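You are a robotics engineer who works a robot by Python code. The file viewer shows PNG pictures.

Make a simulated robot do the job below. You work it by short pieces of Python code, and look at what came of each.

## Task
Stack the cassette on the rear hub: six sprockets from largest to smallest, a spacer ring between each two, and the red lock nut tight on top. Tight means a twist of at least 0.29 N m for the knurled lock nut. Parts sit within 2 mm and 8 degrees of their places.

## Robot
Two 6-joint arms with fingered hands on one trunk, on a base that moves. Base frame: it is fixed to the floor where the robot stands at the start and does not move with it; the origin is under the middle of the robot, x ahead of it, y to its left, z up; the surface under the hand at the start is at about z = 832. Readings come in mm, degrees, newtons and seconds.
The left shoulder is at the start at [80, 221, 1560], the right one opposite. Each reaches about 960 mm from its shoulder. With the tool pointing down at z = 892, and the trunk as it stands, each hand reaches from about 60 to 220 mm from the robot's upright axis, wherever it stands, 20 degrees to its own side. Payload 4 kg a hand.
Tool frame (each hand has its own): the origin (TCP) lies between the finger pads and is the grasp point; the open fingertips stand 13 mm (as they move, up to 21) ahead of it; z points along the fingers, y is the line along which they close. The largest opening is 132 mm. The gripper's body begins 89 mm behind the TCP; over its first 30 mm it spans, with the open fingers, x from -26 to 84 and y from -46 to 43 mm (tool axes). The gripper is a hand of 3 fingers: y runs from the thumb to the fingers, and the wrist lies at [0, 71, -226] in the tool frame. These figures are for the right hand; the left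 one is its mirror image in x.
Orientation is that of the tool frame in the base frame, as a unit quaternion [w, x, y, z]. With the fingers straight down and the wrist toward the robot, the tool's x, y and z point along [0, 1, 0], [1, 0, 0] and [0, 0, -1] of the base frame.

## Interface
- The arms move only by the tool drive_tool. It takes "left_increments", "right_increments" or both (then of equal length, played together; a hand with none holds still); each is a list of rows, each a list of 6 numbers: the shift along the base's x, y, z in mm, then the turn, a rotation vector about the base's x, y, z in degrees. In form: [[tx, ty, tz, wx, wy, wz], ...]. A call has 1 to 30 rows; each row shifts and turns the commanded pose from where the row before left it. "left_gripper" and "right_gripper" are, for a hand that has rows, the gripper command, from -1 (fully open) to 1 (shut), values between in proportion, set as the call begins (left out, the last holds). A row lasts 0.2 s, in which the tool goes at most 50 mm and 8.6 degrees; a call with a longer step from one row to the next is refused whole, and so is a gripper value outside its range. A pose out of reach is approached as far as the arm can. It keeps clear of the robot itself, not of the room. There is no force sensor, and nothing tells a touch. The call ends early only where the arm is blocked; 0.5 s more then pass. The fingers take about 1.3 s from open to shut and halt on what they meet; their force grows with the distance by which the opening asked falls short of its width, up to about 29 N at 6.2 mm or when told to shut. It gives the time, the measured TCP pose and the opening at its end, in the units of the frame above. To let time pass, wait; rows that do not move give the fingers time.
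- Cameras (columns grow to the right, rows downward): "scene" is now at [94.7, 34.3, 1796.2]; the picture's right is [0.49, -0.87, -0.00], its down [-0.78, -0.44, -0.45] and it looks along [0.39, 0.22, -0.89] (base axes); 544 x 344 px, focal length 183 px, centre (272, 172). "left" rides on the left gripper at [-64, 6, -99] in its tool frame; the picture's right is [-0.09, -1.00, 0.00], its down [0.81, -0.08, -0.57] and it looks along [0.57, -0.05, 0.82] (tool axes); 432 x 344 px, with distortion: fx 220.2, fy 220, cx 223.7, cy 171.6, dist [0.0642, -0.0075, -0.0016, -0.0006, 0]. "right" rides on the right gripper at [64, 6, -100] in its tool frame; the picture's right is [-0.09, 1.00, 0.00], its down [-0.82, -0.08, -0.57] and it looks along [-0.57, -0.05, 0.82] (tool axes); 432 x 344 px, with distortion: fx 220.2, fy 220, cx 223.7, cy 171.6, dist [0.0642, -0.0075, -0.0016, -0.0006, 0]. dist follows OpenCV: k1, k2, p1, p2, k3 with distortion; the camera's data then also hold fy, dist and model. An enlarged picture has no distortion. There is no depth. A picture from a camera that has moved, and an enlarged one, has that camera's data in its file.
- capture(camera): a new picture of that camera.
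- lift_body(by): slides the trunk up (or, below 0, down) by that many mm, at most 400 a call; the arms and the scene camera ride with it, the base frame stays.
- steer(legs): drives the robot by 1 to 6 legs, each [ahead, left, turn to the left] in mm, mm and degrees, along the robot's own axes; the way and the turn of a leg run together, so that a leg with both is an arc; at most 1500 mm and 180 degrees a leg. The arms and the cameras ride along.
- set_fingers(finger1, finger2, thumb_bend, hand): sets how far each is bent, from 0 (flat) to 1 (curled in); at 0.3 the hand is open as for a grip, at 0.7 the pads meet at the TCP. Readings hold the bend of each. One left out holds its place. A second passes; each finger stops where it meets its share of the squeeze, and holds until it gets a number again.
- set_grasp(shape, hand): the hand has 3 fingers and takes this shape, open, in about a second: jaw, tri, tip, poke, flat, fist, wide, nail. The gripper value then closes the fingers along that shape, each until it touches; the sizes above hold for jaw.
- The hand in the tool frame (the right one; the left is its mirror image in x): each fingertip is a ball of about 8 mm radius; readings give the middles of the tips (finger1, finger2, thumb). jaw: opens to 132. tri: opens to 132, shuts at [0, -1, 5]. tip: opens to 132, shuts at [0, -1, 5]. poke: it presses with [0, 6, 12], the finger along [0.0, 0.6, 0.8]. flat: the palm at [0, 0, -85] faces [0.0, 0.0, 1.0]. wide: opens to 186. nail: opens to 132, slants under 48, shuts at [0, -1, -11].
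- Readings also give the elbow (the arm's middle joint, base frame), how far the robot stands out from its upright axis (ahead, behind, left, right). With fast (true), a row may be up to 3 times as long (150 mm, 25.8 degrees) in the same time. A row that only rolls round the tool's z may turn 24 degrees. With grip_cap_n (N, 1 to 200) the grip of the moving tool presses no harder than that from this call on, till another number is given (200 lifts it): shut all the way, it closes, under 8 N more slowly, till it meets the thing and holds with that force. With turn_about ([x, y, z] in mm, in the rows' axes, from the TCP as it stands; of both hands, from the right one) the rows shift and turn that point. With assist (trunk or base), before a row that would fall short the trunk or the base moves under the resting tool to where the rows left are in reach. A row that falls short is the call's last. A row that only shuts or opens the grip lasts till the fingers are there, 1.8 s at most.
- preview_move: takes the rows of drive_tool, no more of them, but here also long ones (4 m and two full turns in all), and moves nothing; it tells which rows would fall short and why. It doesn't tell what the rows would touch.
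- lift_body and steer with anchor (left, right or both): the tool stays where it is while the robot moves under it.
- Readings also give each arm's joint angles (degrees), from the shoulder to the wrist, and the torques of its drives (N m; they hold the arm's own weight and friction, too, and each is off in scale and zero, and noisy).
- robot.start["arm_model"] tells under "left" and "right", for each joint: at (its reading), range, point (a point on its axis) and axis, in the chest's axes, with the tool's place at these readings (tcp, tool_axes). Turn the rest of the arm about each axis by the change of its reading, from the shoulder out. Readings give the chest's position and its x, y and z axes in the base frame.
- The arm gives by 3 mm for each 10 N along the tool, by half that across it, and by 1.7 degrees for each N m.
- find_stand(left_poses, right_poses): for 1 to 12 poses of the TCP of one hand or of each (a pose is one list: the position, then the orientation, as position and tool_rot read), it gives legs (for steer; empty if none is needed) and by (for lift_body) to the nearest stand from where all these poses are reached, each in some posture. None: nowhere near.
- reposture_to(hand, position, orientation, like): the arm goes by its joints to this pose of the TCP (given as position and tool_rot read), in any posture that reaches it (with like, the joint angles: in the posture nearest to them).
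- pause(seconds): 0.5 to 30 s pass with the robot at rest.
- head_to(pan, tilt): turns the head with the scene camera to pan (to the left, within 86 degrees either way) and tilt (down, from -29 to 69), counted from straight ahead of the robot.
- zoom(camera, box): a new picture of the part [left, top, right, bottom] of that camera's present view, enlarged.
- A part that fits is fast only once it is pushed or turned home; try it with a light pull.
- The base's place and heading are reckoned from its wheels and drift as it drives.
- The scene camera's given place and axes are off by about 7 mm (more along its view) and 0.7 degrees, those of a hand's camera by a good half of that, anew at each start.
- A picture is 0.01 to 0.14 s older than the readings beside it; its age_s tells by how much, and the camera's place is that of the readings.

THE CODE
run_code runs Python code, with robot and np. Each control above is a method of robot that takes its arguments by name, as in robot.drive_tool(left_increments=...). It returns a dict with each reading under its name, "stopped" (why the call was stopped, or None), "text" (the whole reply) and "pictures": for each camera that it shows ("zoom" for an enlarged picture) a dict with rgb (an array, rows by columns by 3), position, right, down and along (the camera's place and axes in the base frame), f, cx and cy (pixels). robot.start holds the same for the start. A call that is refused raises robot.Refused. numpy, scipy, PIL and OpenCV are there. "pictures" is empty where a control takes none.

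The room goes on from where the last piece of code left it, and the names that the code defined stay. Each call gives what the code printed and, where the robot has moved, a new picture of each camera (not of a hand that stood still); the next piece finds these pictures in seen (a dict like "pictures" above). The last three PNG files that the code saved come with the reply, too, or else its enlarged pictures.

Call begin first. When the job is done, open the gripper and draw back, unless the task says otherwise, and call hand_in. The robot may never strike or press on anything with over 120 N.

Request:
begin()

```text
The code runs in /workdir/runs/start0.
t: 0.0
left_position: [728.4, 221.1, 1029.5]
left_tool_rot: [0.175, 0.685, 0.685, 0.174]
left_opening: 131.8
left_shape: jaw
left_bend: [0.3, 0.3, 0.3]
left_fingertips: [[-12.0, 74.1, 4.5], [12.0, 74.3, 5.3], [-0.2, -74.0, 4.3]]
left_joint angles: [0.0, 36.7, 0.0, 56.6, 0.0, -104.5, 0.0]
left_joint torques: [-0.9, 17.97, -1.63, 9.39, 0.26, -0.26, 0.33]
left_elbow: [330.8, 220.5, 1281.2]
right_position: [565.1, 43.8, 986.4]
right_tool_rot: [0.0, 0.707, 0.707, -0.001]
right_opening: 131.9
right_shape: jaw
right_bend: [0.3, 0.3, 0.3]
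right_fingertips: [[12.0, 73.7, 4.7], [-11.2, 74.4, 4.6], [-0.1, -75.6, 4.0]]
right_joint angles: [-25.6, 42.8, 0.0, 37.2, 17.9, -115.8, 28.2]
right_joint torques: [1.42, 18.89, 1.49, 6.41, 0.0, -0.21, 0.33]
right_elbow: [335.4, -99.0, 1310.2]
trunk travel left (down, up): [-813.0, 27.0]
robot x, y, heading: [2.8, 1.7, 0.1]
stands out: [807.0, 290.0, 294.0, 315.0]
chest position: [5.0, 1.3, 1561.5]
chest axes: [[1.0, 0.0, -0.0035], [0.0, 1.0, -0.0008], [0.0035, 0.0008, 1.0]]
head pan, tilt: [29.4, 62.9]
at 0 s; pictures: scene, right, left
```

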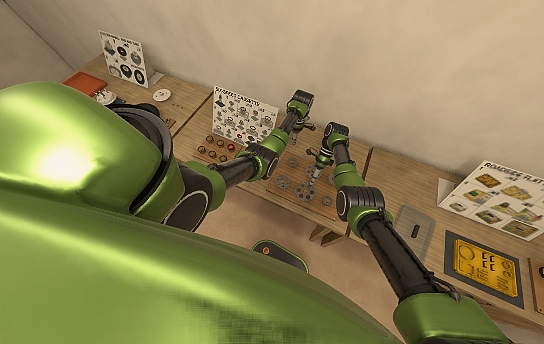

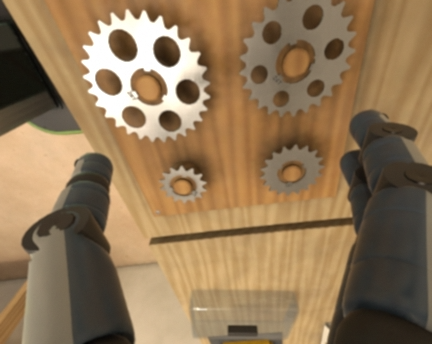

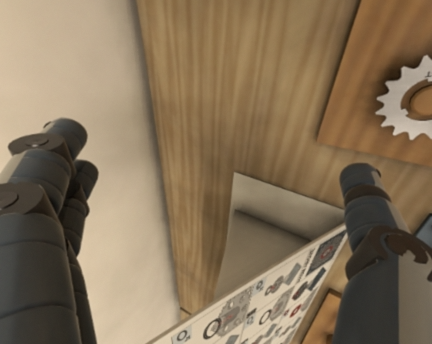

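```python
import numpy as np, cv2
from PIL import Image
print(robot.start.keys())
print(robot.start['arm_model'])
for k,v in robot.start['pictures'].items():
    print(k,{a:b for a,b in v.items() if a!='rgb'})
def save(p,name,s=1):
    im=Image.fromarray(p['rgb'] if isinstance(p,dict) else p)
    if s!=1: im=im.resize((int(im.width*s),int(im.height*s)),Image.BICUBIC)
    im.save(name)
z=robot.zoom(camera='scene',box=[180,70,380,240]); print(z['text']); save(z['pictures']['zoom'],'a.png')
z=robot.zoom(camera='scene',box=[200,80,290,150]); save(z['pictures']['zoom'],'b.png')
z=robot.zoom(camera='scene',box=[185,125,275,190]); save(z['pictures']['zoom'],'c.png')
print(z['pictures']['zoom']['rgb'].shape)
```

```text
dict_keys(['stopped', 'text', 't', 'left_position', 'left_tool_rot', 'left_opening', 'left_shape', 'left_bend', 'left_fingertips', 'left_joint angles', 'left_joint torques', 'left_elbow', 'right_position', 'right_tool_rot', 'right_opening', 'right_shape', 'right_bend', 'right_fingertips', 'right_joint angles', 'right_joint torques', 'right_elbow', 'trunk travel left (down, up)', 'robot x, y, heading', 'stands out', 'chest position', 'chest axes', 'head pan, tilt', 'pictures', 'arm_model'])
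{'left': {'at': [0.0, 36.67, 0.0, 56.63, -0.02, -104.52, -0.02], 'range': [[-107.0, 107.0], [-66.0, 124.0], [0.0, 0.0], [2.0, 147.0], [-164.0, 164.0], [-115.0, 115.0], [-172.0, 172.0]], 'point': [[74.1, 219.6, 104.2], [74.5, 219.6, 0.6], [142.0, 219.7, -89.4], [329.8, 219.8, -276.7], [441.4, 219.9, -307.8], [673.5, 219.8, -293.6], [660.1, 219.9, -362.4]], 'axis': [[-0.0035, -0.0008, 1.0], [0.0, -1.0, -0.0008], [0.0, 0.0, 0.0], [0.0, -1.0, -0.0008], [-0.9981, 0.0001, -0.0611], [0.0, -1.0, -0.0011], [0.1911, -0.0011, 0.9816]], 'slides': [False, False, False, False, False, False, False], 'tcp': [721.0, 220.1, -525.3], 'tool_axes': [[0.0004, 1.0, 0.001], [0.8747, -0.0009, 0.4846], [0.4846, 0.0007, -0.8747]]}, 'right': {'at': [-25.57, 42.76, 0.0, 37.21, 17.89, -115.83, 28.17], 'range': [[-107.0, 107.0], [-66.0, 124.0], [0.0, 0.0], [2.0, 147.0], [-164.0, 164.0], [-115.0, 115.0], [-172.0, 172.0]], 'point': [[74.1, -222.1, 103.8], [74.5, -222.0, 0.2], [143.7, -189.0, -82.1], [330.1, -99.9, -248.3], [421.6, -56.2, -304.4], [628.3, 42.7, -344.1], [583.6, 42.7, -398.0]], 'axis': [[0.0035, 0.0008, -1.0], [0.4316, -0.9021, 0.0008], [0.0, 0.0, 0.0], [0.4316, -0.9021, 0.0008], [0.8889, 0.4252, -0.1707], [0.3636, -0.8813, -0.3019], [-0.6383, 0.0004, -0.7698]], 'slides': [False, False, False, False, False, False, False], 'tcp': [558.9, 42.8, -570.1], 'tool_axes': [[-0.0002, 1.0, 0.0006], [1.0, 0.0002, 0.0059], [0.0059, 0.0006, -1.0]]}}
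scene {'position': array([  94.7,   34.3, 1796.2]), 'right': array([ 0.4913, -0.871 , -0.0011]), 'down': array([-0.7768, -0.4377, -0.4527]), 'along': array([ 0.3939,  0.2233, -0.8916]), 'f': 183.2, 'cx': 272.0, 'cy': 172.0, 'age_s': 0.036}
right {'position': array([ 571.7,  108.4, 1086. ]), 'right': array([ 0.9956, -0.0934, -0.0031]), 'down': array([-0.0746, -0.8141,  0.5758]), 'along': array([-0.0563, -0.5731, -0.8176]), 'f': 220.2, 'cx': 223.7, 'cy': 171.6, 'fy': 220.0, 'dist': array([ 0.0642, -0.0075, -0.0016, -0.0006,  0.    ]), 'model': 'radial', 'age_s': 0.043}
left {'position': array([ 685.3,  156.7, 1119.6]), 'right': array([-0.8747, -0.0917, -0.4759]), 'down': array([-0.3411,  0.814 ,  0.4702]), 'along': array([ 0.3442,  0.5735, -0.7433]), 'f': 220.2, 'cx': 223.7, 'cy': 171.6, 'fy': 220.0, 'dist': array([ 0.0642, -0.0075, -0.0016, -0.0006,  0.    ]), 'model': 'radial', 'age_s': 0.047}
2.02 times; it has an f, cx and cy of its own
(344, 544, 3)
at 0 s; pictures: a.png, b.png, c.png
```

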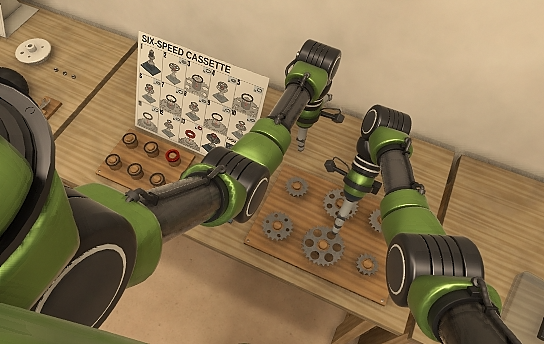

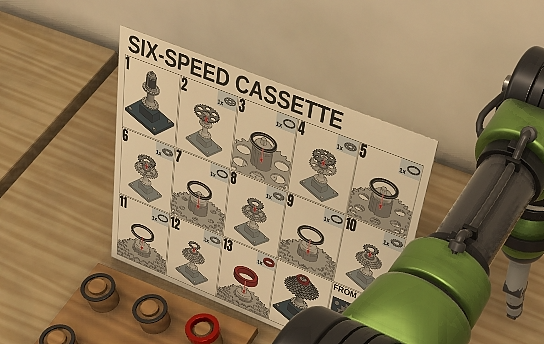

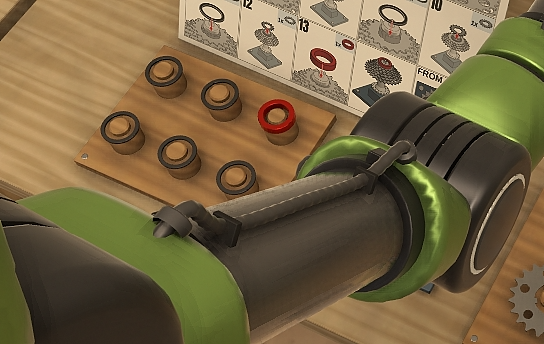

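```python
import time
from scipy.spatial.transform import Rotation as Rot
def q2R(q): return Rot.from_quat([q[1],q[2],q[3],q[0]]).as_matrix()
def R2q(R):
    q=Rot.from_matrix(R).as_quat(); return [q[3],q[0],q[1],q[2]]
def ray(p,u,v):
    if 'dist' in p and p['dist'] is not None:
        K=np.array([[p['f'],0,p['cx']],[0,p.get('fy',p['f']),p['cy']],[0,0,1]])
        x,y=cv2.undistortPoints(np.array([[[u,v]]],float),K,np.array(p['dist']))[0,0]
    else:
        x=(u-p['cx'])/p['f']; y=(v-p['cy'])/p['f']
    return x*np.array(p['right'])+y*np.array(p['down'])+np.array(p['along'])
def onz(p,u,v,z):
    d=ray(p,u,v); o=np.array(p['position']); return o+d*(z-o[2])/d[2]
def proj(p,X):
    X=np.atleast_2d(X)-np.array(p['position'])
    c=np.stack([X@p['right'],X@p['down'],X@p['along']],1)
    x=c[:,0]/c[:,2]; y=c[:,1]/c[:,2]
    if 'dist' in p and p['dist'] is not None:
        k1,k2,p1,p2,k3=p['dist']; r2=x*x+y*y; f=1+k1*r2+k2*r2**2+k3*r2**3
        x,y=x*f+2*p1*x*y+p2*(r2+2*x*x), y*f+p1*(r2+2*y*y)+2*p2*x*y
    return np.stack([p['f']*x+p['cx'],p.get('fy',p['f'])*y+p['cy']],1)
S=robot.start['pictures']
pz=z['pictures']['zoom']
print({a:b for a,b in pz.items() if a!='rgb'})
for uv in [(165,70),(220,96),(277,116),(121,127),(177,152),(237,177),(427,290),(84,157),(166,46),(335,113)]:
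    print(uv,onz(pz,*uv,860).round(),onz(pz,*uv,832).round())
for uv in [(147,87),(296,61),(183,186),(292,173),(152,215)]:
    print(uv,onz(S['right'],*uv,860).round(),onz(S['right'],*uv,832).round())
print(onz(S['left'],420,100,860))
```

```text
{'position': array([  94.7,   34.3, 1796.2]), 'right': array([ 0.4913, -0.871 , -0.0011]), 'down': array([-0.7768, -0.4377, -0.4527]), 'along': array([ 0.3939,  0.2233, -0.8916]), 'f': 969.4, 'cx': 494.3, 'cy': 248.7, 'age_s': 0.036}
(165, 70) [524. 730. 860.] [537. 750. 832.]
(220, 96) [525. 649. 860.] [538. 668. 832.]
(277, 116) [535. 574. 860.] [548. 591. 832.]
(121, 127) [434. 723. 860.] [444. 743. 832.]
(177, 152) [438. 645. 860.] [449. 663. 832.]
(237, 177) [445. 566. 860.] [455. 582. 832.]
(427, 290) [431. 307. 860.] [441. 315. 832.]
(84, 157) [381. 733. 860.] [390. 754. 832.]
(166, 46) [553. 751. 860.] [567. 772. 832.]
(335, 113) [572. 518. 860.] [586. 532. 832.]
(147, 87) [491.  57. 860.] [481.  51. 832.]
(296, 61) [633.  67. 860.] [641.  62. 832.]
(183, 186) [501. -68. 860.] [492. -90. 832.]
(292, 173) [641. -60. 860.] [650. -81. 832.]
(152, 215) [ 446. -117.  860.] [ 430. -145.  832.]
[626.11666346 205.56396976 860.        ]
at 0 s; pictures: none, as the robot has not moved
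```

```python
last={'r':robot.start}
def upd(r):
    last['r']=r
    if r.get('stopped'): print('STOPPED:',r['stopped'])
    return r
def pose(h):
    r=last['r']; return np.array(r[h+'_position'],float), q2R(r[h+'_tool_rot'])
R0=np.array([[0,1,0],[1,0,0],[0,0,-1.]]).T
def Rz(a): return Rot.from_euler('z',a,degrees=True).as_matrix()
def Rx(a): return Rot.from_euler('x',a,degrees=True).as_matrix()
def Ry(a): return Rot.from_euler('y',a,degrees=True).as_matrix()
def rows_to(p0,Ra,p1,Rb,step=30,astep=6):
    d=np.array(p1,float)-p0; w=Rot.from_matrix(Rb@Ra.T).as_rotvec(degrees=True)
    n=int(max(1,np.ceil(np.linalg.norm(d)/step),np.ceil(np.linalg.norm(w)/astep)))
    return [list(map(float,np.r_[d/n,w/n]))]*n
def st(h):
    r=last['r']; p,R=pose(h)
    print(h,'t',r['t'],'p',p,'z',R[:,2].round(3),'y',R[:,1].round(3),'open',r[h+'_opening'],'q',r[h+'_joint angles'])
p,R=pose('left')
rows=rows_to(p,R,[690,200,1100],R)+rows_to(np.array([690,200,1100.]),R,[560,230,1100],R0)
print(robot.preview_move(left_increments=rows)['text'])
pr,Rr=pose('right')
print(robot.preview_move(right_increments=rows_to(pr,Rr,[565,-100,1060],R0))['text'])
```

```text
left hand would fall short: row 3, 4, 5, 6, 7, 8 (row 3: joint 5 at its end (1 is at the shoulder); short by 27.0 mm and 0.0 degrees; no clear posture reaches the last pose from here; with assist the robot looks for a place from which the rows are in reach)
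left fingertips at the last pose, as now bent (base frame): [[632.0, 218.0, 1096.0], [632.0, 242.0, 1096.0], [483.0, 230.0, 1097.0]]
right hand would fall short: row 1, 2, 3, 4, 5, 6 (row 1: joint 5 at its end (1 is at the shoulder); short by 26.0 mm and 0.0 degrees; no clear posture reaches the last pose from here; it does with the base 424.0 mm ahead and -424.0 to the left; with assist the robot looks for a place from which the rows are in reach)
right fingertips at the last pose, as now bent (base frame): [[638.0, -89.0, 1056.0], [638.0, -113.0, 1056.0], [489.0, -101.0, 1057.0]]
at 0 s; pictures: scene
```

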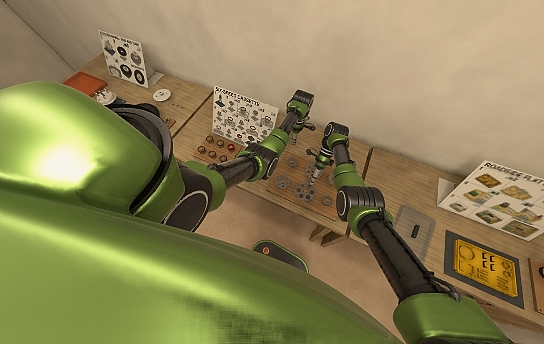

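```python
AM=robot.start['arm_model']
def fk(h,q,all=False):
    m=AM[h]; R=np.eye(3); t=np.zeros(3); pts=[]
    for i in range(7):
        a=np.array(m['axis'][i]); p=np.array(m['point'][i])
        pts.append(R@p+t)
        if np.linalg.norm(a)<.5: continue
        Ri=Rot.from_rotvec(a/np.linalg.norm(a)*np.radians(q[i]-m['at'][i])).as_matrix()
        t=t+R@(p-Ri@p); R=R@Ri
    P=R@np.array(m['tcp'])+t; RR=R@np.array(m['tool_axes']).T
    return (P,RR,np.array(pts)) if all else (P,RR)
def chest():
    r=last['r']; return np.array(r['chest position']),np.array(r['chest axes']).T
from scipy.optimize import least_squares
idx=[0,1,3,4,5,6]
def ik(h,P,R,q0=None,cp=None,cR=None):
    if cp is None: cp,cR=chest()
    if cR is None: cR=np.eye(3)
    Pc=cR.T@(np.array(P)-cp); Rc=cR.T@R
    rg=np.array(AM[h]['range'])[idx]
    if q0 is None: q0=last['r'][h+'_joint angles']
    x0=np.clip(np.array(q0)[idx],rg[:,0]+.1,rg[:,1]-.1)
    def f(x):
        q=np.zeros(7); q[idx]=x; p,r=fk(h,q)
        return np.r_[p-Pc,200*Rot.from_matrix(r@Rc.T).as_rotvec()]
    s=least_squares(f,x0,bounds=(rg[:,0],rg[:,1]),max_nfev=60,xtol=1e-5,ftol=1e-6)
    q=np.zeros(7); q[idx]=s.x
    return q,np.linalg.norm(s.fun)
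for h in ['left','right']:
    print(ik(h,*pose(h)))
    P,RR,pts=fk(h,AM[h]['at'],True); print((pts-P)@RR)
t0=time.time()
for z_ in [860,950,1000,1050]:
    print('z',z_)
    for yaw in [-90,-60,-30,0,30,60,90,180]:
        s=''
        for x in [250,350,450,550,650,750]:
            q,e=ik('left',[x,220,z_],Rz(yaw)@R0)
            s+=' %22s'%(str(q[[4,5,6]].round().astype(int))+('' if e<1 else 'X%d'%e))
        print(yaw,s)
print(time.time()-t0)
```

```text
(array([ 4.63895259e-02,  3.78497892e+01,  0.00000000e+00,  5.39252062e+01,
        6.33876120e-02, -1.03198189e+02, -5.97378172e-02]), np.float64(3.2315551838820925e-13))
[[-1.2926000e-01 -2.6078728e+02 -8.6411174e+02]
 [-2.3270000e-01 -3.1064196e+02 -7.7329898e+02]
 [-1.9570000e-01 -2.9521380e+02 -6.6186541e+02]
 [-2.0788000e-01 -2.2171081e+02 -4.0702615e+02]
 [-9.4340000e-02 -1.3916544e+02 -3.2574155e+02]
 [-8.7300000e-02  7.0733840e+01 -2.2568670e+02]
 [-6.1460000e-02  2.5672290e+01 -1.7200091e+02]]
(array([ -25.44201523,   44.56246973,    0.        ,   33.2622814 ,
         17.5732569 , -114.03965479,   27.39961727]), np.float64(1.6277676203167303e-13))
[[-2.6439870e+02 -4.8087697e+02 -6.7691926e+02]
 [-2.6436094e+02 -4.8108819e+02 -5.7331684e+02]
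 [-2.3142416e+02 -4.1236716e+02 -4.9058876e+02]
 [-1.4246116e+02 -2.2692992e+02 -3.2323554e+02]
 [-9.8813120e+01 -1.3575217e+02 -2.6656947e+02]
 [ 2.1720000e-02  7.0733380e+01 -2.2559060e+02]
 [-1.6800000e-03  2.5715370e+01 -1.7195433e+02]]
z 860
-90           [-36 -93 -63]          [-38 -91 -72]          [-39 -89 -75]          [-40 -83 -73]       [-44 -65 -61]X18       [-45 -57 -59]X77
-60        [ -27 -106  -44]       [ -30 -106  -50]       [ -31 -103  -52]          [-31 -95 -48]       [-32 -77 -41]X36       [-33 -69 -41]X94
-30        [ -15 -115  -23]     [ -17 -115  -26]X3       [ -17 -113  -27]          [-17 -99 -23]       [-17 -85 -21]X48      [-17 -77 -21]X106
0      [   0 -115    0]X8    [   0 -115    0]X15     [   0 -115    0]X4          [  0 -97   0]       [  0 -88   0]X53      [  0 -79   0]X110
30        [  15 -115   23]     [  17 -115   27]X3       [  17 -113   27]          [ 17 -99  23]       [ 17 -85  21]X48      [ 17 -77  21]X106
60        [  28 -106   44]       [  30 -106   50]       [  31 -103   52]          [ 31 -95  48]       [ 32 -77  42]X36       [ 33 -69  41]X94
90           [ 37 -92  63]          [ 38 -91  72]          [ 39 -88  75]          [ 40 -83  73]       [ 44 -65  61]X18       [ 45 -57  59]X77
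180      [  -6  -29 -172]X3     [  -7  -36 -172]X7    [  -7  -39 -172]X10    [  -7  -38 -172]X11    [  -7  -30 -172]X10    [  -8  -11 -172]X38
z 950
-90        [ -38 -104  -72]       [ -40 -102  -81]       [ -40 -101  -85]          [-40 -96 -84]          [-40 -86 -78]       [-42 -68 -66]X39
-60     [ -30 -115  -52]X10    [ -33 -115  -59]X12     [ -34 -115  -61]X6       [ -33 -111  -59]          [-31 -91 -47]       [-32 -80 -45]X58
-30     [ -16 -115  -30]X37    [ -18 -115  -33]X48    [ -19 -115  -34]X48    [ -19 -115  -31]X25       [-17 -98 -24]X13       [-17 -88 -23]X71
0     [   0 -115    0]X48    [   0 -115    0]X62    [   0 -115    0]X64    [   0 -115    0]X33    [   0 -101    0]X18       [  0 -91   0]X76
30     [  17 -115   30]X37    [  19 -115   33]X48    [  20 -115   34]X48    [  19 -115   31]X25       [ 17 -98  24]X13       [ 17 -88  23]X71
60      [  30 -115   53]X9    [  33 -115   59]X11     [  34 -115   61]X6       [  33 -111   59]          [ 31 -91  47]       [ 32 -80  46]X58
90        [  38 -103   72]       [  40 -102   81]       [  40 -100   85]          [ 40 -96  84]          [ 40 -86  78]       [ 42 -67  67]X39
180      [  -6  -41 -172]X4    [  -7  -50 -172]X10    [  -7  -54 -172]X14    [  -7  -54 -172]X16    [  -7  -49 -172]X15    [  -7  -31 -172]X11
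z 1000
-90        [ -39 -110  -77]       [ -41 -109  -87]       [ -41 -107  -90]       [ -41 -103  -89]          [-40 -94 -84]       [-41 -74 -70]X22
-60     [ -31 -115  -58]X27    [ -34 -115  -64]X32    [ -35 -115  -67]X29    [ -35 -115  -65]X13       [ -33 -107  -57]       [-32 -86 -48]X42
-30     [ -17 -115  -34]X56    [ -19 -115  -36]X69    [ -21 -115  -37]X73    [ -21 -115  -36]X59       [ -18 -111  -28]       [-17 -95 -25]X56
0     [   0 -115    0]X67    [   0 -115    0]X84    [   0 -115    0]X89    [   0 -111    0]X52     [   0 -108    0]X1       [  0 -98   0]X61
30     [  18 -115   35]X55    [  19 -115   37]X69    [  21 -115   38]X72    [  21 -115   37]X59       [  18 -111   28]       [ 17 -95  25]X56
60     [  31 -115   59]X26    [  34 -115   65]X32    [  35 -115   67]X29    [  35 -115   65]X12       [  33 -107   57]       [ 32 -86  48]X42
90        [  39 -110   77]       [  41 -109   87]       [  41 -107   90]       [  41 -102   89]          [ 40 -94  84]       [ 41 -74  70]X22
180      [  -6  -49 -172]X5    [  -7  -58 -172]X11    [  -7  -62 -172]X16    [  -7  -62 -172]X18    [  -7  -57 -172]X18    [  -7  -45 -172]X15
z 1050
-90      [ -41 -115  -83]X4     [ -43 -115  -93]X1       [ -43 -113  -96]       [ -42 -109  -95]       [ -41 -101  -90]        [-40 -79 -74]X7
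-60     [ -31 -115  -64]X44    [ -35 -115  -69]X52    [ -37 -115  -72]X51    [ -38 -115  -71]X38       [ -35 -115  -63]       [-32 -92 -51]X28
-30     [ -18 -115  -38]X73    [ -20 -115  -39]X89    [ -22 -115  -41]X95    [ -23 -115  -41]X87    [ -19 -115  -29]X16    [ -18 -101  -26]X42
0     [   0 -115    0]X85   [   0 -115    0]X104   [   0 -115    0]X113   [   0 -115    0]X107    [   0 -109    0]X10    [   0 -104    0]X47
30     [  18 -115   39]X72    [  20 -115   40]X89    [  22 -115   41]X95    [  23 -115   41]X87    [  19 -115   29]X16    [  18 -101   26]X42
60     [  32 -115   65]X43    [  35 -115   70]X51    [  37 -115   72]X50    [  38 -115   71]X37       [  35 -115   63]       [ 32 -92  51]X28
90      [  41 -115   84]X3       [  43 -115   93]       [  43 -113   96]       [  42 -108   95]       [  41 -101   90]        [ 40 -79  74]X7
180      [  -6  -57 -172]X6    [  -7  -67 -172]X13    [  -7  -71 -172]X19    [  -6  -70 -172]X21    [  -6  -65 -172]X21    [  -6  -55 -172]X18
17.208264112472534
at 0 s; pictures: none, as the robot has not moved
```

```python
def path_rows(h,wps,step=30,astep=6):
    p,R=pose(h); rows=[]
    for P,RR in wps:
        if RR is None: RR=R
        rows+=rows_to(p,R,P,RR,step,astep); p,R=np.array(P,float),RR
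    return rows
def prev(h,wps,**k):
    rows=path_rows(h,wps,50,8.5)
    if len(rows)>30: rows=path_rows(h,wps,100,20)
    r=robot.preview_move(**{h+'_increments':rows}); print(len(rows),r['text']); return r
p,R=pose('left')
Ra=Ry(-25)@Rz(-90)@R0
prev('left',[([740,210,1100],Ry(-40)@R0),([650,200,1120],Ry(-30)@Rz(-60)@R0),([400,280,1100],Ry(-10)@Rz(-90)@R0)])
```

```text
16 every row is in reach
left fingertips at the last pose, as now bent (base frame): [[388.0, 206.0, 1094.0], [411.0, 206.0, 1099.0], [399.0, 355.0, 1097.0]]
at 0 s; pictures: scene
```

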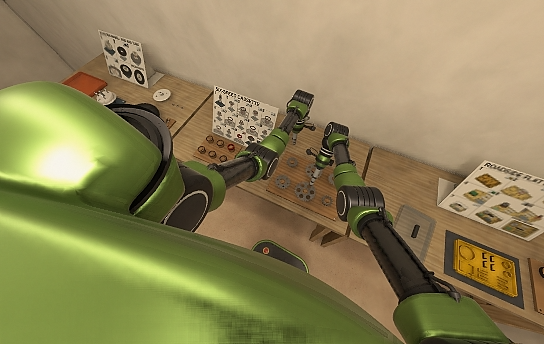

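```python
def go(h,wps,step=30,astep=6,grip=None,check=True,**k):
    rows=path_rows(h,wps,step,astep); r=None
    for i in range(0,len(rows),30):
        a={h+'_increments':rows[i:i+30]}
        if check:
            t=robot.preview_move(**a)['text']
            if 'every row is in reach' not in t:
                print('NOT RUN:',t); return None
        if grip is not None: a[h+'_gripper']=grip
        r=upd(robot.drive_tool(**a,**k))
        if r['stopped']: break
    return r
r=go('right',[([565,0,990],Rz(60)@R0),([500,-60,1030],Rz(90)@R0)])
st('right')
if r: print(r['text']); print(r['pictures'].keys())
```

```text
NOT RUN: right hand would fall short: row 1, 3, 5, 7, 10, 12, 13, 14, 15, 16 (row 1: joint 5 at its end (1 is at the shoulder); short by 3.0 mm and 3.0 degrees; no clear posture reaches the last pose from here; it does with the base 0.0 mm ahead and 100.0 to the left; it does with the tool turned by [15.0, 0.0, 0.0] degrees about the base axes; with assist the robot looks for a place from which the rows are in reach)
right fingertips at the last pose, as now bent (base frame): [[487.0, 13.0, 1026.0], [511.0, 13.0, 1026.0], [499.0, -136.0, 1027.0]]
right t 0.0 p [565.1  43.8 986.4] z [-0.001 -0.001 -1.   ] y [ 1.    -0.    -0.001] open 131.9 q [-25.6, 42.8, 0.0, 37.2, 17.9, -115.8, 28.2]
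at 0 s; pictures: scene
```

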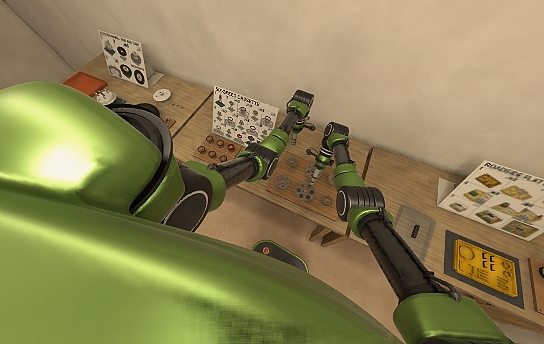

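```python
r=go('right',[([565,44,990],Rz(-45)@R0),([560,-40,1030],Rz(-80)@R0),([520,-150,1040],Rz(-100)@R0)])
st('right')
if r:
    print(r['text']); print(r['pictures'].keys())
    r=go('left',[([740,210,1100],Ry(-40)@R0),([650,200,1120],Ry(-30)@Rz(-60)@R0),([400,280,1100],Ry(-10)@Rz(-90)@R0)])
    st('left')
```

```text
right t 5.0 p [ 522.1 -150.5 1041.1] z [-0.002 -0.002 -1.   ] y [-0.167 -0.986  0.002] open 131.9 q [-0.2, 8.2, 0.0, 100.6, 39.7, -98.1, 109.5]
t: 5.0
left_position: [727.4, 220.0, 1028.0]
left_tool_rot: [0.174, 0.686, 0.685, 0.173]
left_opening: 131.8
left_shape: jaw
left_bend: [0.3, 0.3, 0.3]
left_fingertips: [[-12.0, 74.1, 4.5], [12.0, 74.3, 5.3], [-0.2, -74.0, 4.3]]
left_joint angles: [0.0, 36.8, 0.0, 56.3, 0.0, -104.4, 0.0]
left_joint torques: [-0.71, 18.46, -1.49, 8.76, 0.18, -0.23, 0.37]
left_elbow: [337.1, 222.6, 1284.1]
right_position: [522.1, -150.5, 1041.1]
right_tool_rot: [0.001, 0.996, -0.084, -0.001]
right_opening: 131.9
right_shape: jaw
right_bend: [0.3, 0.3, 0.3]
right_fingertips: [[12.0, 73.7, 4.7], [-11.2, 74.4, 4.6], [-0.1, -75.6, 4.0]]
right_joint angles: [-0.2, 8.2, 0.0, 100.6, 39.7, -98.1, 109.5]
right_joint torques: [1.43, 9.52, 1.34, 6.87, 0.27, 0.4, 0.4]
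right_elbow: [170.0, -221.1, 1196.1]
right joints allow a turn about the tool's z of: [60.0, -30.0]
trunk travel left (down, up): [-813.0, 27.0]
robot x, y, heading: [2.8, 1.7, 0.1]
stands out: [807.0, 290.0, 293.0, 293.0]
chest position: [5.4, -0.0, 1560.3]
chest axes: [[1.0, 0.0, -0.0029], [0.0, 1.0, 0.0], [0.0029, 0.0, 1.0]]
head pan, tilt: [29.4, 62.9]
dict_keys([])
left t 10.8 p [ 397.2  281.8 1103.2] z [ 0.177 -0.004 -0.984] y [-0.002 -1.     0.004] open 131.8 q [-2.1, -11.6, 0.0, 132.1, -42.3, -106.6, -102.0]
at 11 s; pictures: scene, right, left
```

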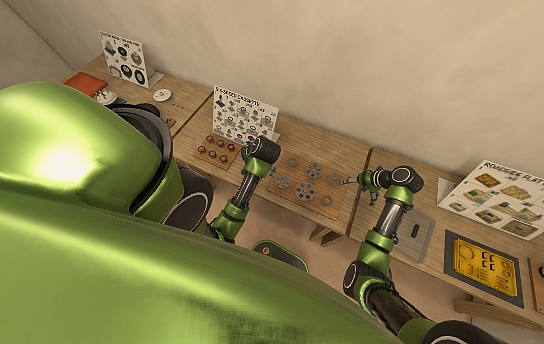

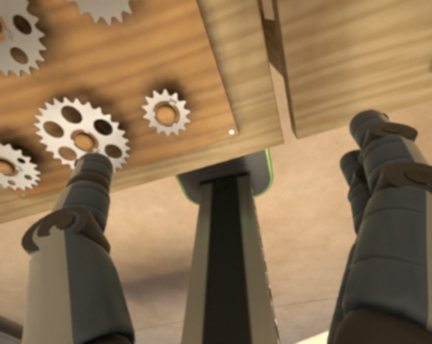

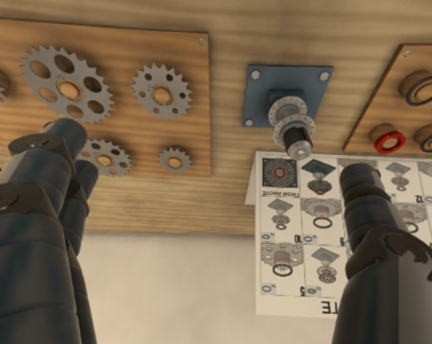

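```python
def zm(cam,box,name=None,s=2,rot=False):
    p=robot.zoom(camera=cam,box=[int(b) for b in box])['pictures']['zoom']
    if name: save(p['rgb'][::-1,::-1] if rot else p,name,s)
    return p
L1=seen['left']
h1=zm('left',[235,60,345,170],'a.png',2,True)
c1=zm('left',[250,145,350,235],'b.png',2,True)
s1=zm('left',[10,30,220,190],'c.png',2,True)
print(h1['rgb'].shape)
```

```text
(343, 432, 3)
at 11 s; pictures: a.png, b.png, c.png
```

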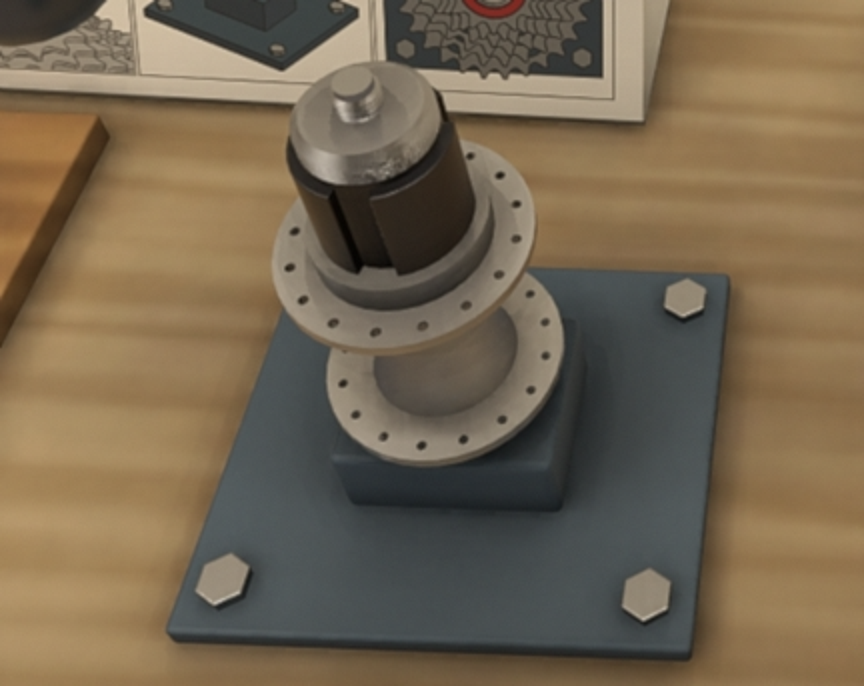

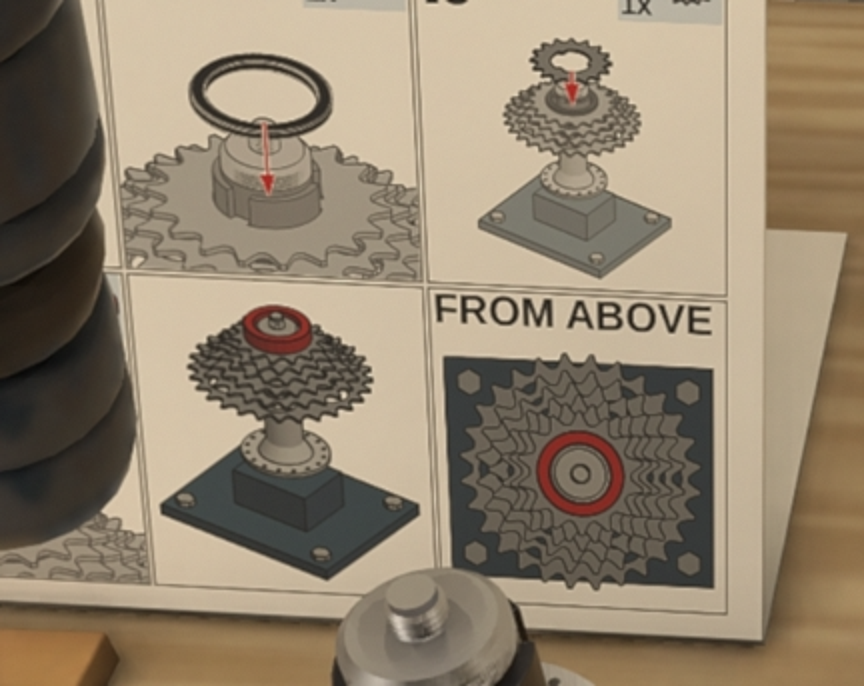

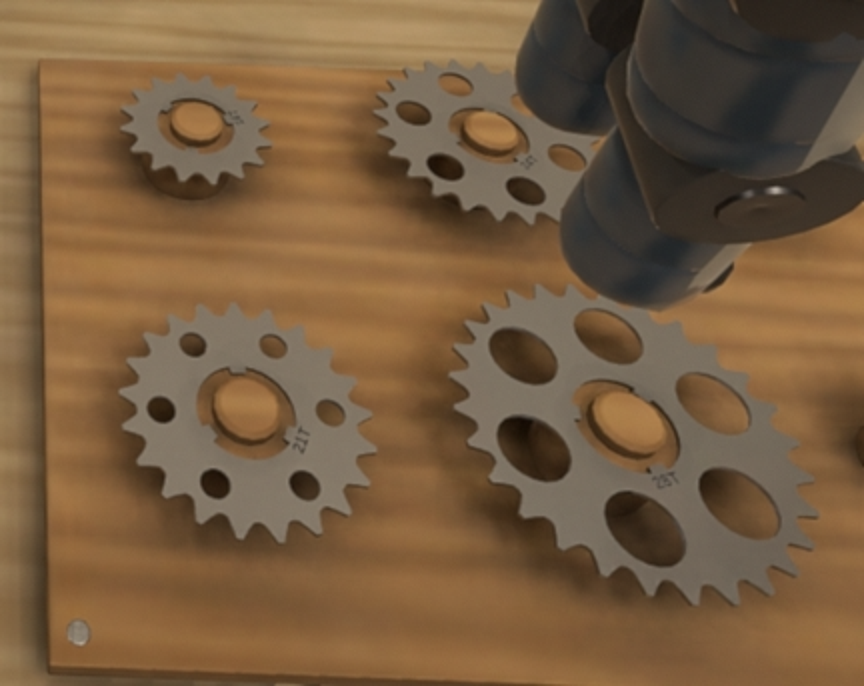

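```python
import pickle
DB=[]
def snap(cam,box=None,name=None,s=2,rot=False,tag=''):
    r=robot.zoom(camera=cam,box=[int(round(b)) for b in box]) if box is not None else robot.capture(camera=cam)
    p=r['pictures']['zoom' if box is not None else cam]
    p['cam']=cam; p['tag']=tag
    if cam!='scene': p['P'],p['R']=pose(cam)
    DB.append(p); p['id']=len(DB)-1
    if name: save(p['rgb'][::-1,::-1] if rot else p,name,s)
    return p
def rp(p,x,y,s=2): # coords in rotated, scaled pic -> raw
    H,W=p['rgb'].shape[:2]; return (W-1-((x+.5)/s-.5),H-1-((y+.5)/s-.5))
print({a:b for a,b in h1.items() if a!='rgb'})
for xy in [(168,632),(692,650),(730,275),(222,578),(646,594),(684,298)]:
    print(xy,onz(h1,*rp(h1,*xy),838).round(1))
for z_ in (940,960,980,1000): print(z_,onz(h1,*rp(h1,354,82),z_).round(1))
for xy in [(197,120),(490,130),(246,407),(628,420)]: print(onz(s1,*rp(s1,*xy),865).round(1))
P,R=pose('left'); print((h1['position']-P)@R, np.array([h1['right'],h1['down'],h1['along']])@R)
print(robot.capture(camera='left').keys())
```

```text
{'position': array([ 317.4,  274.9, 1189.5]), 'right': array([-0.0866,  0.996 , -0.0193]), 'down': array([0.7018, 0.0747, 0.7084]), 'along': array([ 0.7071,  0.0478, -0.7055]), 'f': 698.0, 'cx': 9.3, 'cy': 347.6, 'age_s': 0.045}
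(168, 632) [432.9 442.3 838. ]
(692, 650) [440.6 315.6 838. ]
(730, 275) [546.9 321.8 838. ]
(222, 578) [446.7 434.5 838. ]
(646, 594) [452.7 329.1 838. ]
(684, 298) [537.8 334.  838. ]
940 [524.4 403.8 940. ]
960 [507.8 393.5 960. ]
980 [491.3 383.2 980. ]
1000 [ 474.7  372.8 1000. ]
[628.7 195.3 865. ]
[636.7  58.9 865. ]
[487.1 187.8 865. ]
[495.4  50.2 865. ]
[-63.22309934   7.41578912 -99.05142998] [[-9.02793146e-02 -9.95860151e-01 -5.05200102e-04]
 [ 8.16158757e-01 -7.36508481e-02 -5.73057000e-01]
 [ 5.70731091e-01 -5.21451778e-02  8.19483009e-01]]
dict_keys(['stopped', 'text', 'taken', 'pictures'])
at 11 s; pictures: none, as the robot has not moved
```

```python
def tri(obs):
    A=np.zeros((3,3)); b=np.zeros(3)
    for p,u,v in obs:
        d=ray(p,u,v); d/=np.linalg.norm(d); M=np.eye(3)-np.outer(d,d); A+=M; b+=M@p['position']
    X=np.linalg.solve(A,b)
    return X,[np.round(proj(p,X)[0]-[u,v],1) for p,u,v in obs]
print(onz(c1,*rp(c1,762,640),832), onz(c1,*rp(c1,845,235),832))
sc=snap('scene',[195,75,305,175],'a.png',2)
c2=snap('left',[235,140,432,344],'b.png',2,True)
```

```text
[607.35222623 359.94004929 832.        ] [792.18414927 365.64361743 832.        ]
at 11 s; pictures: a.png, b.png
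```

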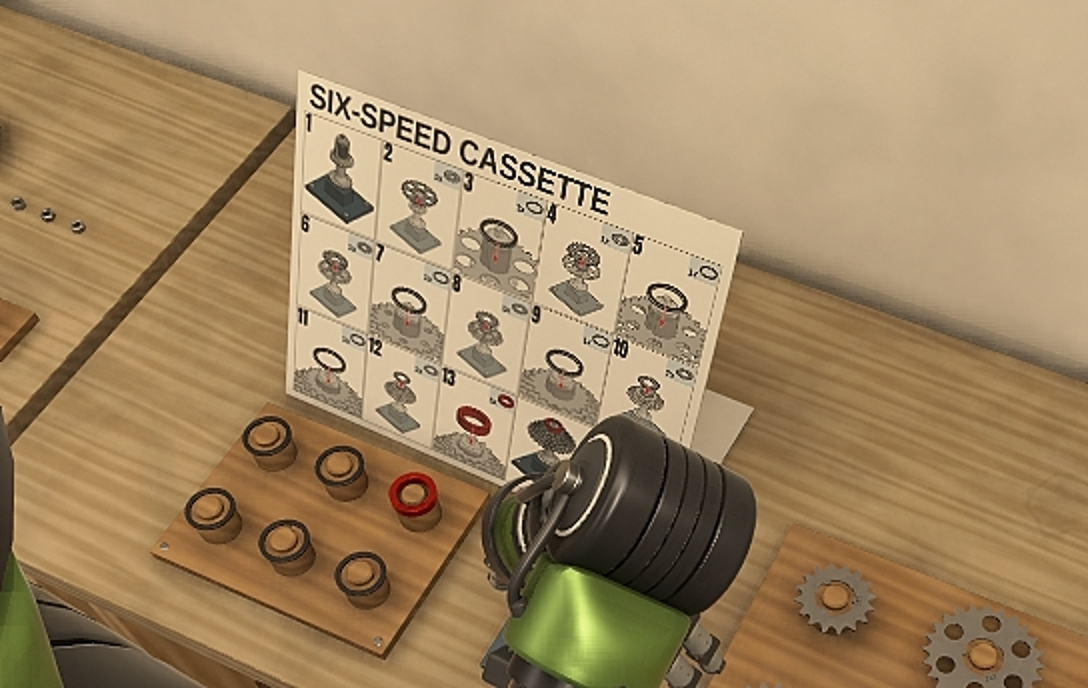

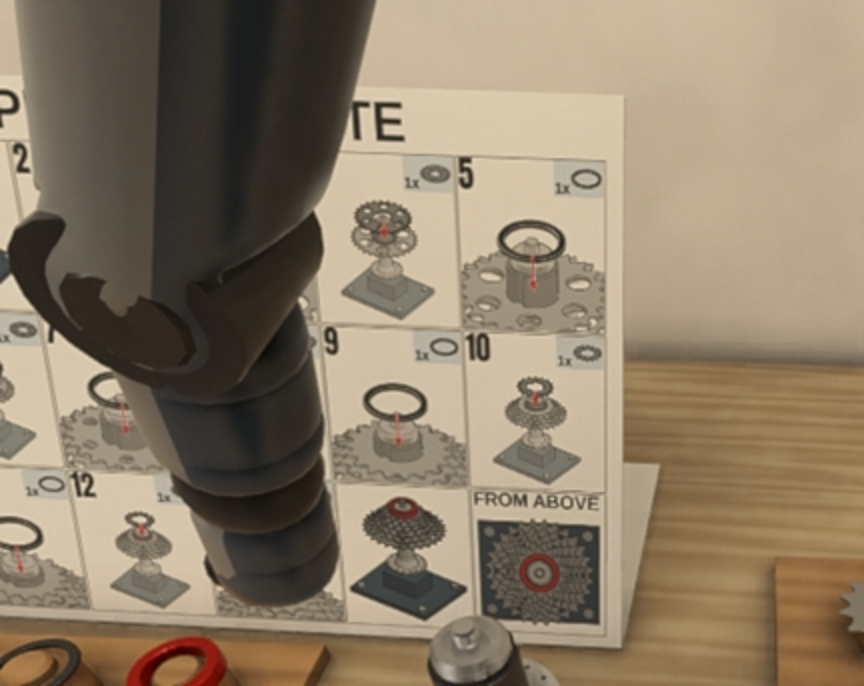

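```python
def up(x,y,s=2): return ((x+.5)/s-.5,(y+.5)/s-.5)
print(tri([(sc,*up(742,232)),(c2,*rp(c2,625,96))]))
print(onz(sc,*up(286,390),832))
r=go('left',[([480,380,1040],Rz(-90)@R0)])
st('left')
if r: print(r['text'])
```

```text
(array([ 746.79869229,  362.95008271, 1091.15867729]), [array([0.1, 0.1]), array([0.1, 0. ])])
[587.72200814 769.627661   832.        ]
left t 13.3 p [ 481.4  378.6 1038. ] z [-0.004  0.004 -1.   ] y [-0.002 -1.    -0.004] open 131.8 q [12.2, 5.3, 0.0, 103.5, -39.4, -96.7, -111.4]
t: 13.3
left_position: [481.4, 378.6, 1038.0]
left_tool_rot: [-0.002, 1.0, -0.001, -0.002]
left_opening: 131.8
left_shape: jaw
left_bend: [0.3, 0.3, 0.3]
left_fingertips: [[-12.0, 74.1, 4.5], [12.0, 74.3, 5.3], [-0.2, -74.0, 4.3]]
left_joint angles: [12.2, 5.3, 0.0, 103.5, -39.4, -96.7, -111.4]
left_joint torques: [-1.66, 9.1, -0.8, 8.29, -0.23, -0.15, 0.3]
left_elbow: [152.2, 235.3, 1188.6]
right_position: [520.8, -150.5, 1041.9]
right_tool_rot: [0.001, 0.996, -0.084, 0.0]
right_opening: 131.9
right_shape: jaw
right_bend: [0.3, 0.3, 0.3]
right_fingertips: [[12.0, 73.7, 4.7], [-11.2, 74.4, 4.6], [-0.1, -75.6, 4.0]]
right_joint angles: [-0.1, 8.3, 0.0, 100.5, 39.7, -98.2, 109.5]
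right_joint torques: [1.73, 10.36, 0.76, 6.18, 0.26, 0.43, 0.38]
right_elbow: [170.8, -218.8, 1197.5]
left joints allow a turn about the tool's z of: [60.0, -30.0]
trunk travel left (down, up): [-813.0, 27.0]
robot x, y, heading: [2.8, 1.7, 0.1]
stands out: [610.0, 290.0, 465.0, 292.0]
chest position: [3.0, -0.2, 1560.9]
chest axes: [[1.0, 0.0, -0.0021], [0.0, 1.0, -0.0002], [0.0021, 0.0002, 1.0]]
head pan, tilt: [29.4, 62.9]
at 13 s; pictures: scene, left
```

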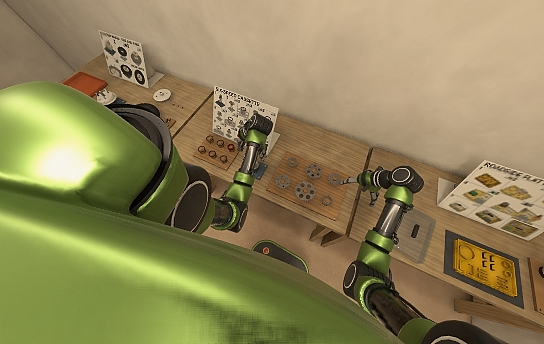

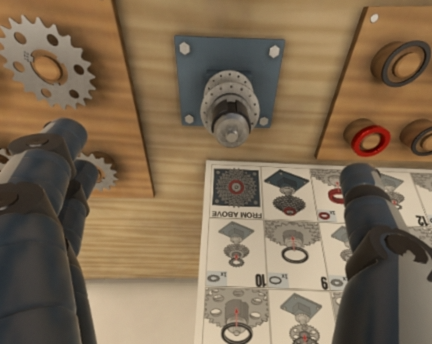

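```python
a1=snap('left',[190,68,274,152],'a.png',2.5,True)
a2=snap('left',[165,28,295,158],'b.png',2.5,True)
a3=snap('left',[195,92,267,149],'c.png',2.5,True)
print(a1['f'],a2['f'],a3['f'])
```

```text
914.9 597.7 1324.7
at 13 s; pictures: a.png, b.png, c.png
```

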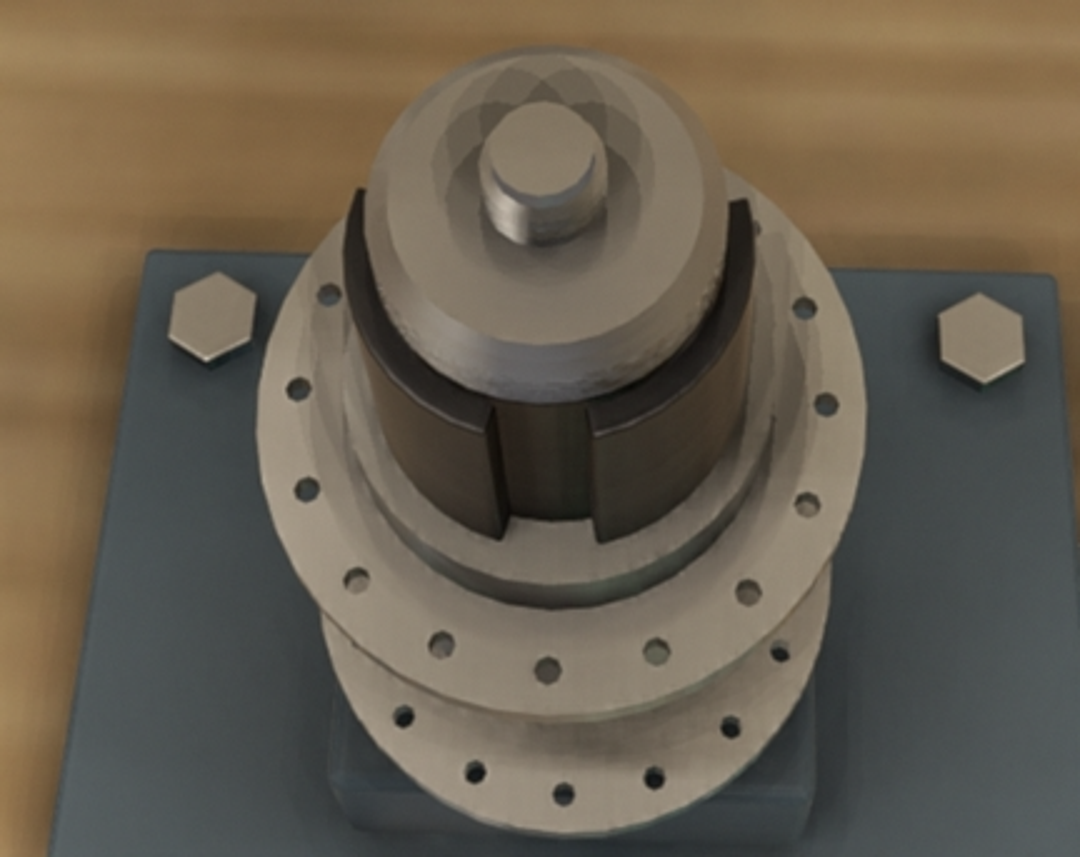

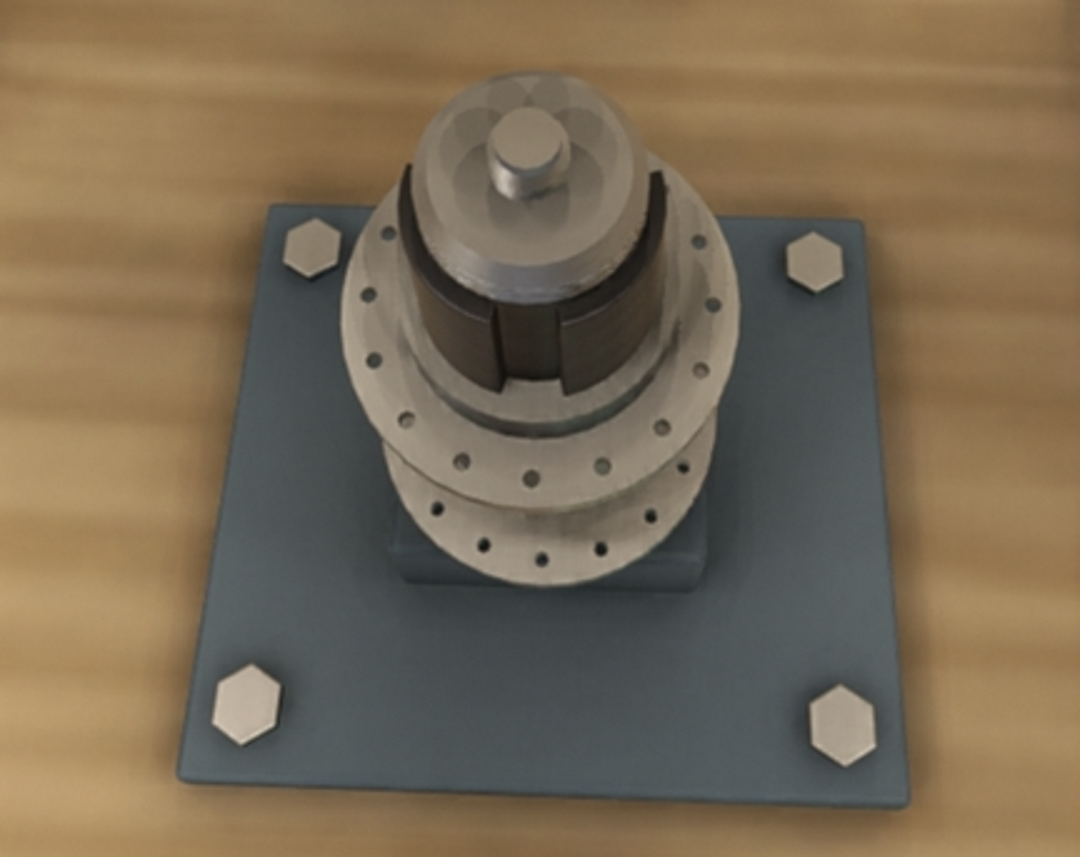

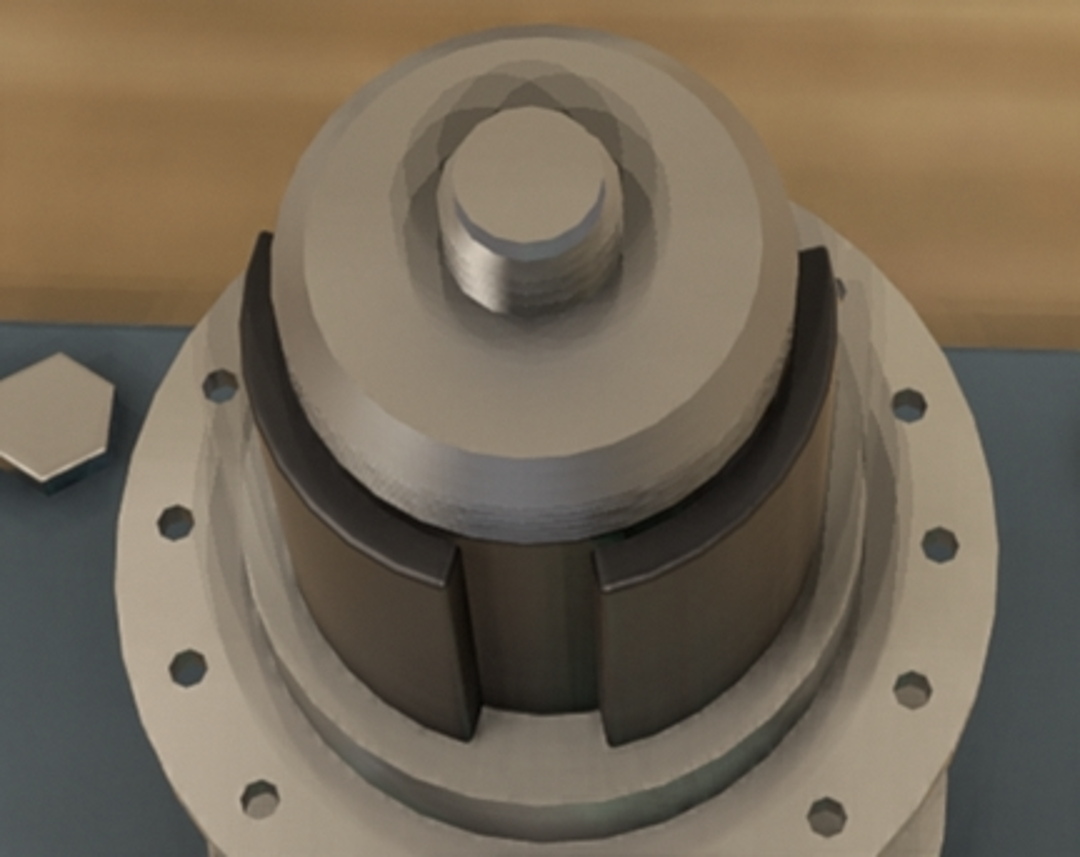

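```python
def look(cam,X,half,name=None,s=2,rot=True,tag='',base=None):
    # zoom round world point X, half = half height in mm
    c=robot.capture(camera=cam)['pictures'][cam]
    u,v=proj(c,X)[0]; d=(np.array(X)-c['position'])@c['along']; hp=max(half*c['f']/d,28.7)
    H,W=c['rgb'].shape[:2]; wp=hp*W/H
    u=np.clip(u,wp,W-wp); v=np.clip(v,hp,H-hp)
    return snap(cam,[u-wp,v-hp,u+wp,v+hp],name,s,rot,tag)
HUB=np.array([492,382,950.])
def mont(ps,name,cols=2,s=1.5,rot=True):
    ims=[(p['rgb'] if isinstance(p,dict) else p) for p in ps]
    ims=[cv2.resize(np.ascontiguousarray(i[::-1,::-1] if rot else i),(int(432*s),int(344*s)),interpolation=cv2.INTER_CUBIC) for i in ims]
    while len(ims)%cols: ims.append(np.zeros_like(ims[0]))
    Image.fromarray(np.vstack([np.hstack(ims[i:i+cols]) for i in range(0,len(ims),cols)])).save(name)
V=[(a2,a3)]
def hubview():
    V.append((look('left',[492,382,915],62,tag='hubwide'),look('left',[492,382,962],26,tag='hubclose')))
for wps in [[([490,380,1030],Rz(-135)@R0)],
            [([490,380,1030],Rz(-90)@R0),([510,390,1030],Ry(-15)@Rz(-45)@R0)],
            [([520,390,1030],Ry(-28)@Rz(0)@R0)],
            [([500,390,1030],Ry(-15)@Rz(55)@R0)],
            [([490,385,1020],Rz(100)@R0)],
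            [([490,385,1030],Rz(140)@R0)]]:
    r=go('left',wps)
    if r is None: break
    st('left'); hubview()
mont([v[1] for v in V[1:]],'a.png',3,1.2)
mont([v[0] for v in V[1:]],'b.png',3,1.2)
```

```text
left t 15.6 p [ 491.4  381.  1030.8] z [ 0.004 -0.002 -1.   ] y [-0.706 -0.708 -0.002] open 131.8 q [17.0, 0.2, 0.0, 108.3, -18.3, -72.7, -151.9]
left t 19.5 p [ 509.4  390.  1030. ] z [ 0.26  -0.006 -0.966] y [ 0.682 -0.707  0.188] open 131.8 q [16.0, 8.9, 0.0, 98.5, -32.3, -111.0, -68.2]
NOT RUN: left hand would fall short: row 4, 5, 6, 8 (row 4: joint 5 at its end (1 is at the shoulder); short by 3.0 mm and 6.0 degrees; no clear posture reaches the last pose from here; it does with the base -100.0 mm ahead and 0.0 to the left; it does with the tool turned by [9.0, -11.0, 5.0] degrees about the base axes; with assist the robot looks for a place from which the rows are in reach)
left fingertips at the last pose, as now bent (base frame): [[587.0, 378.0, 1061.0], [587.0, 402.0, 1061.0], [455.0, 389.0, 992.0]]
at 20 s; pictures: scene, left, a.png, b.png
```

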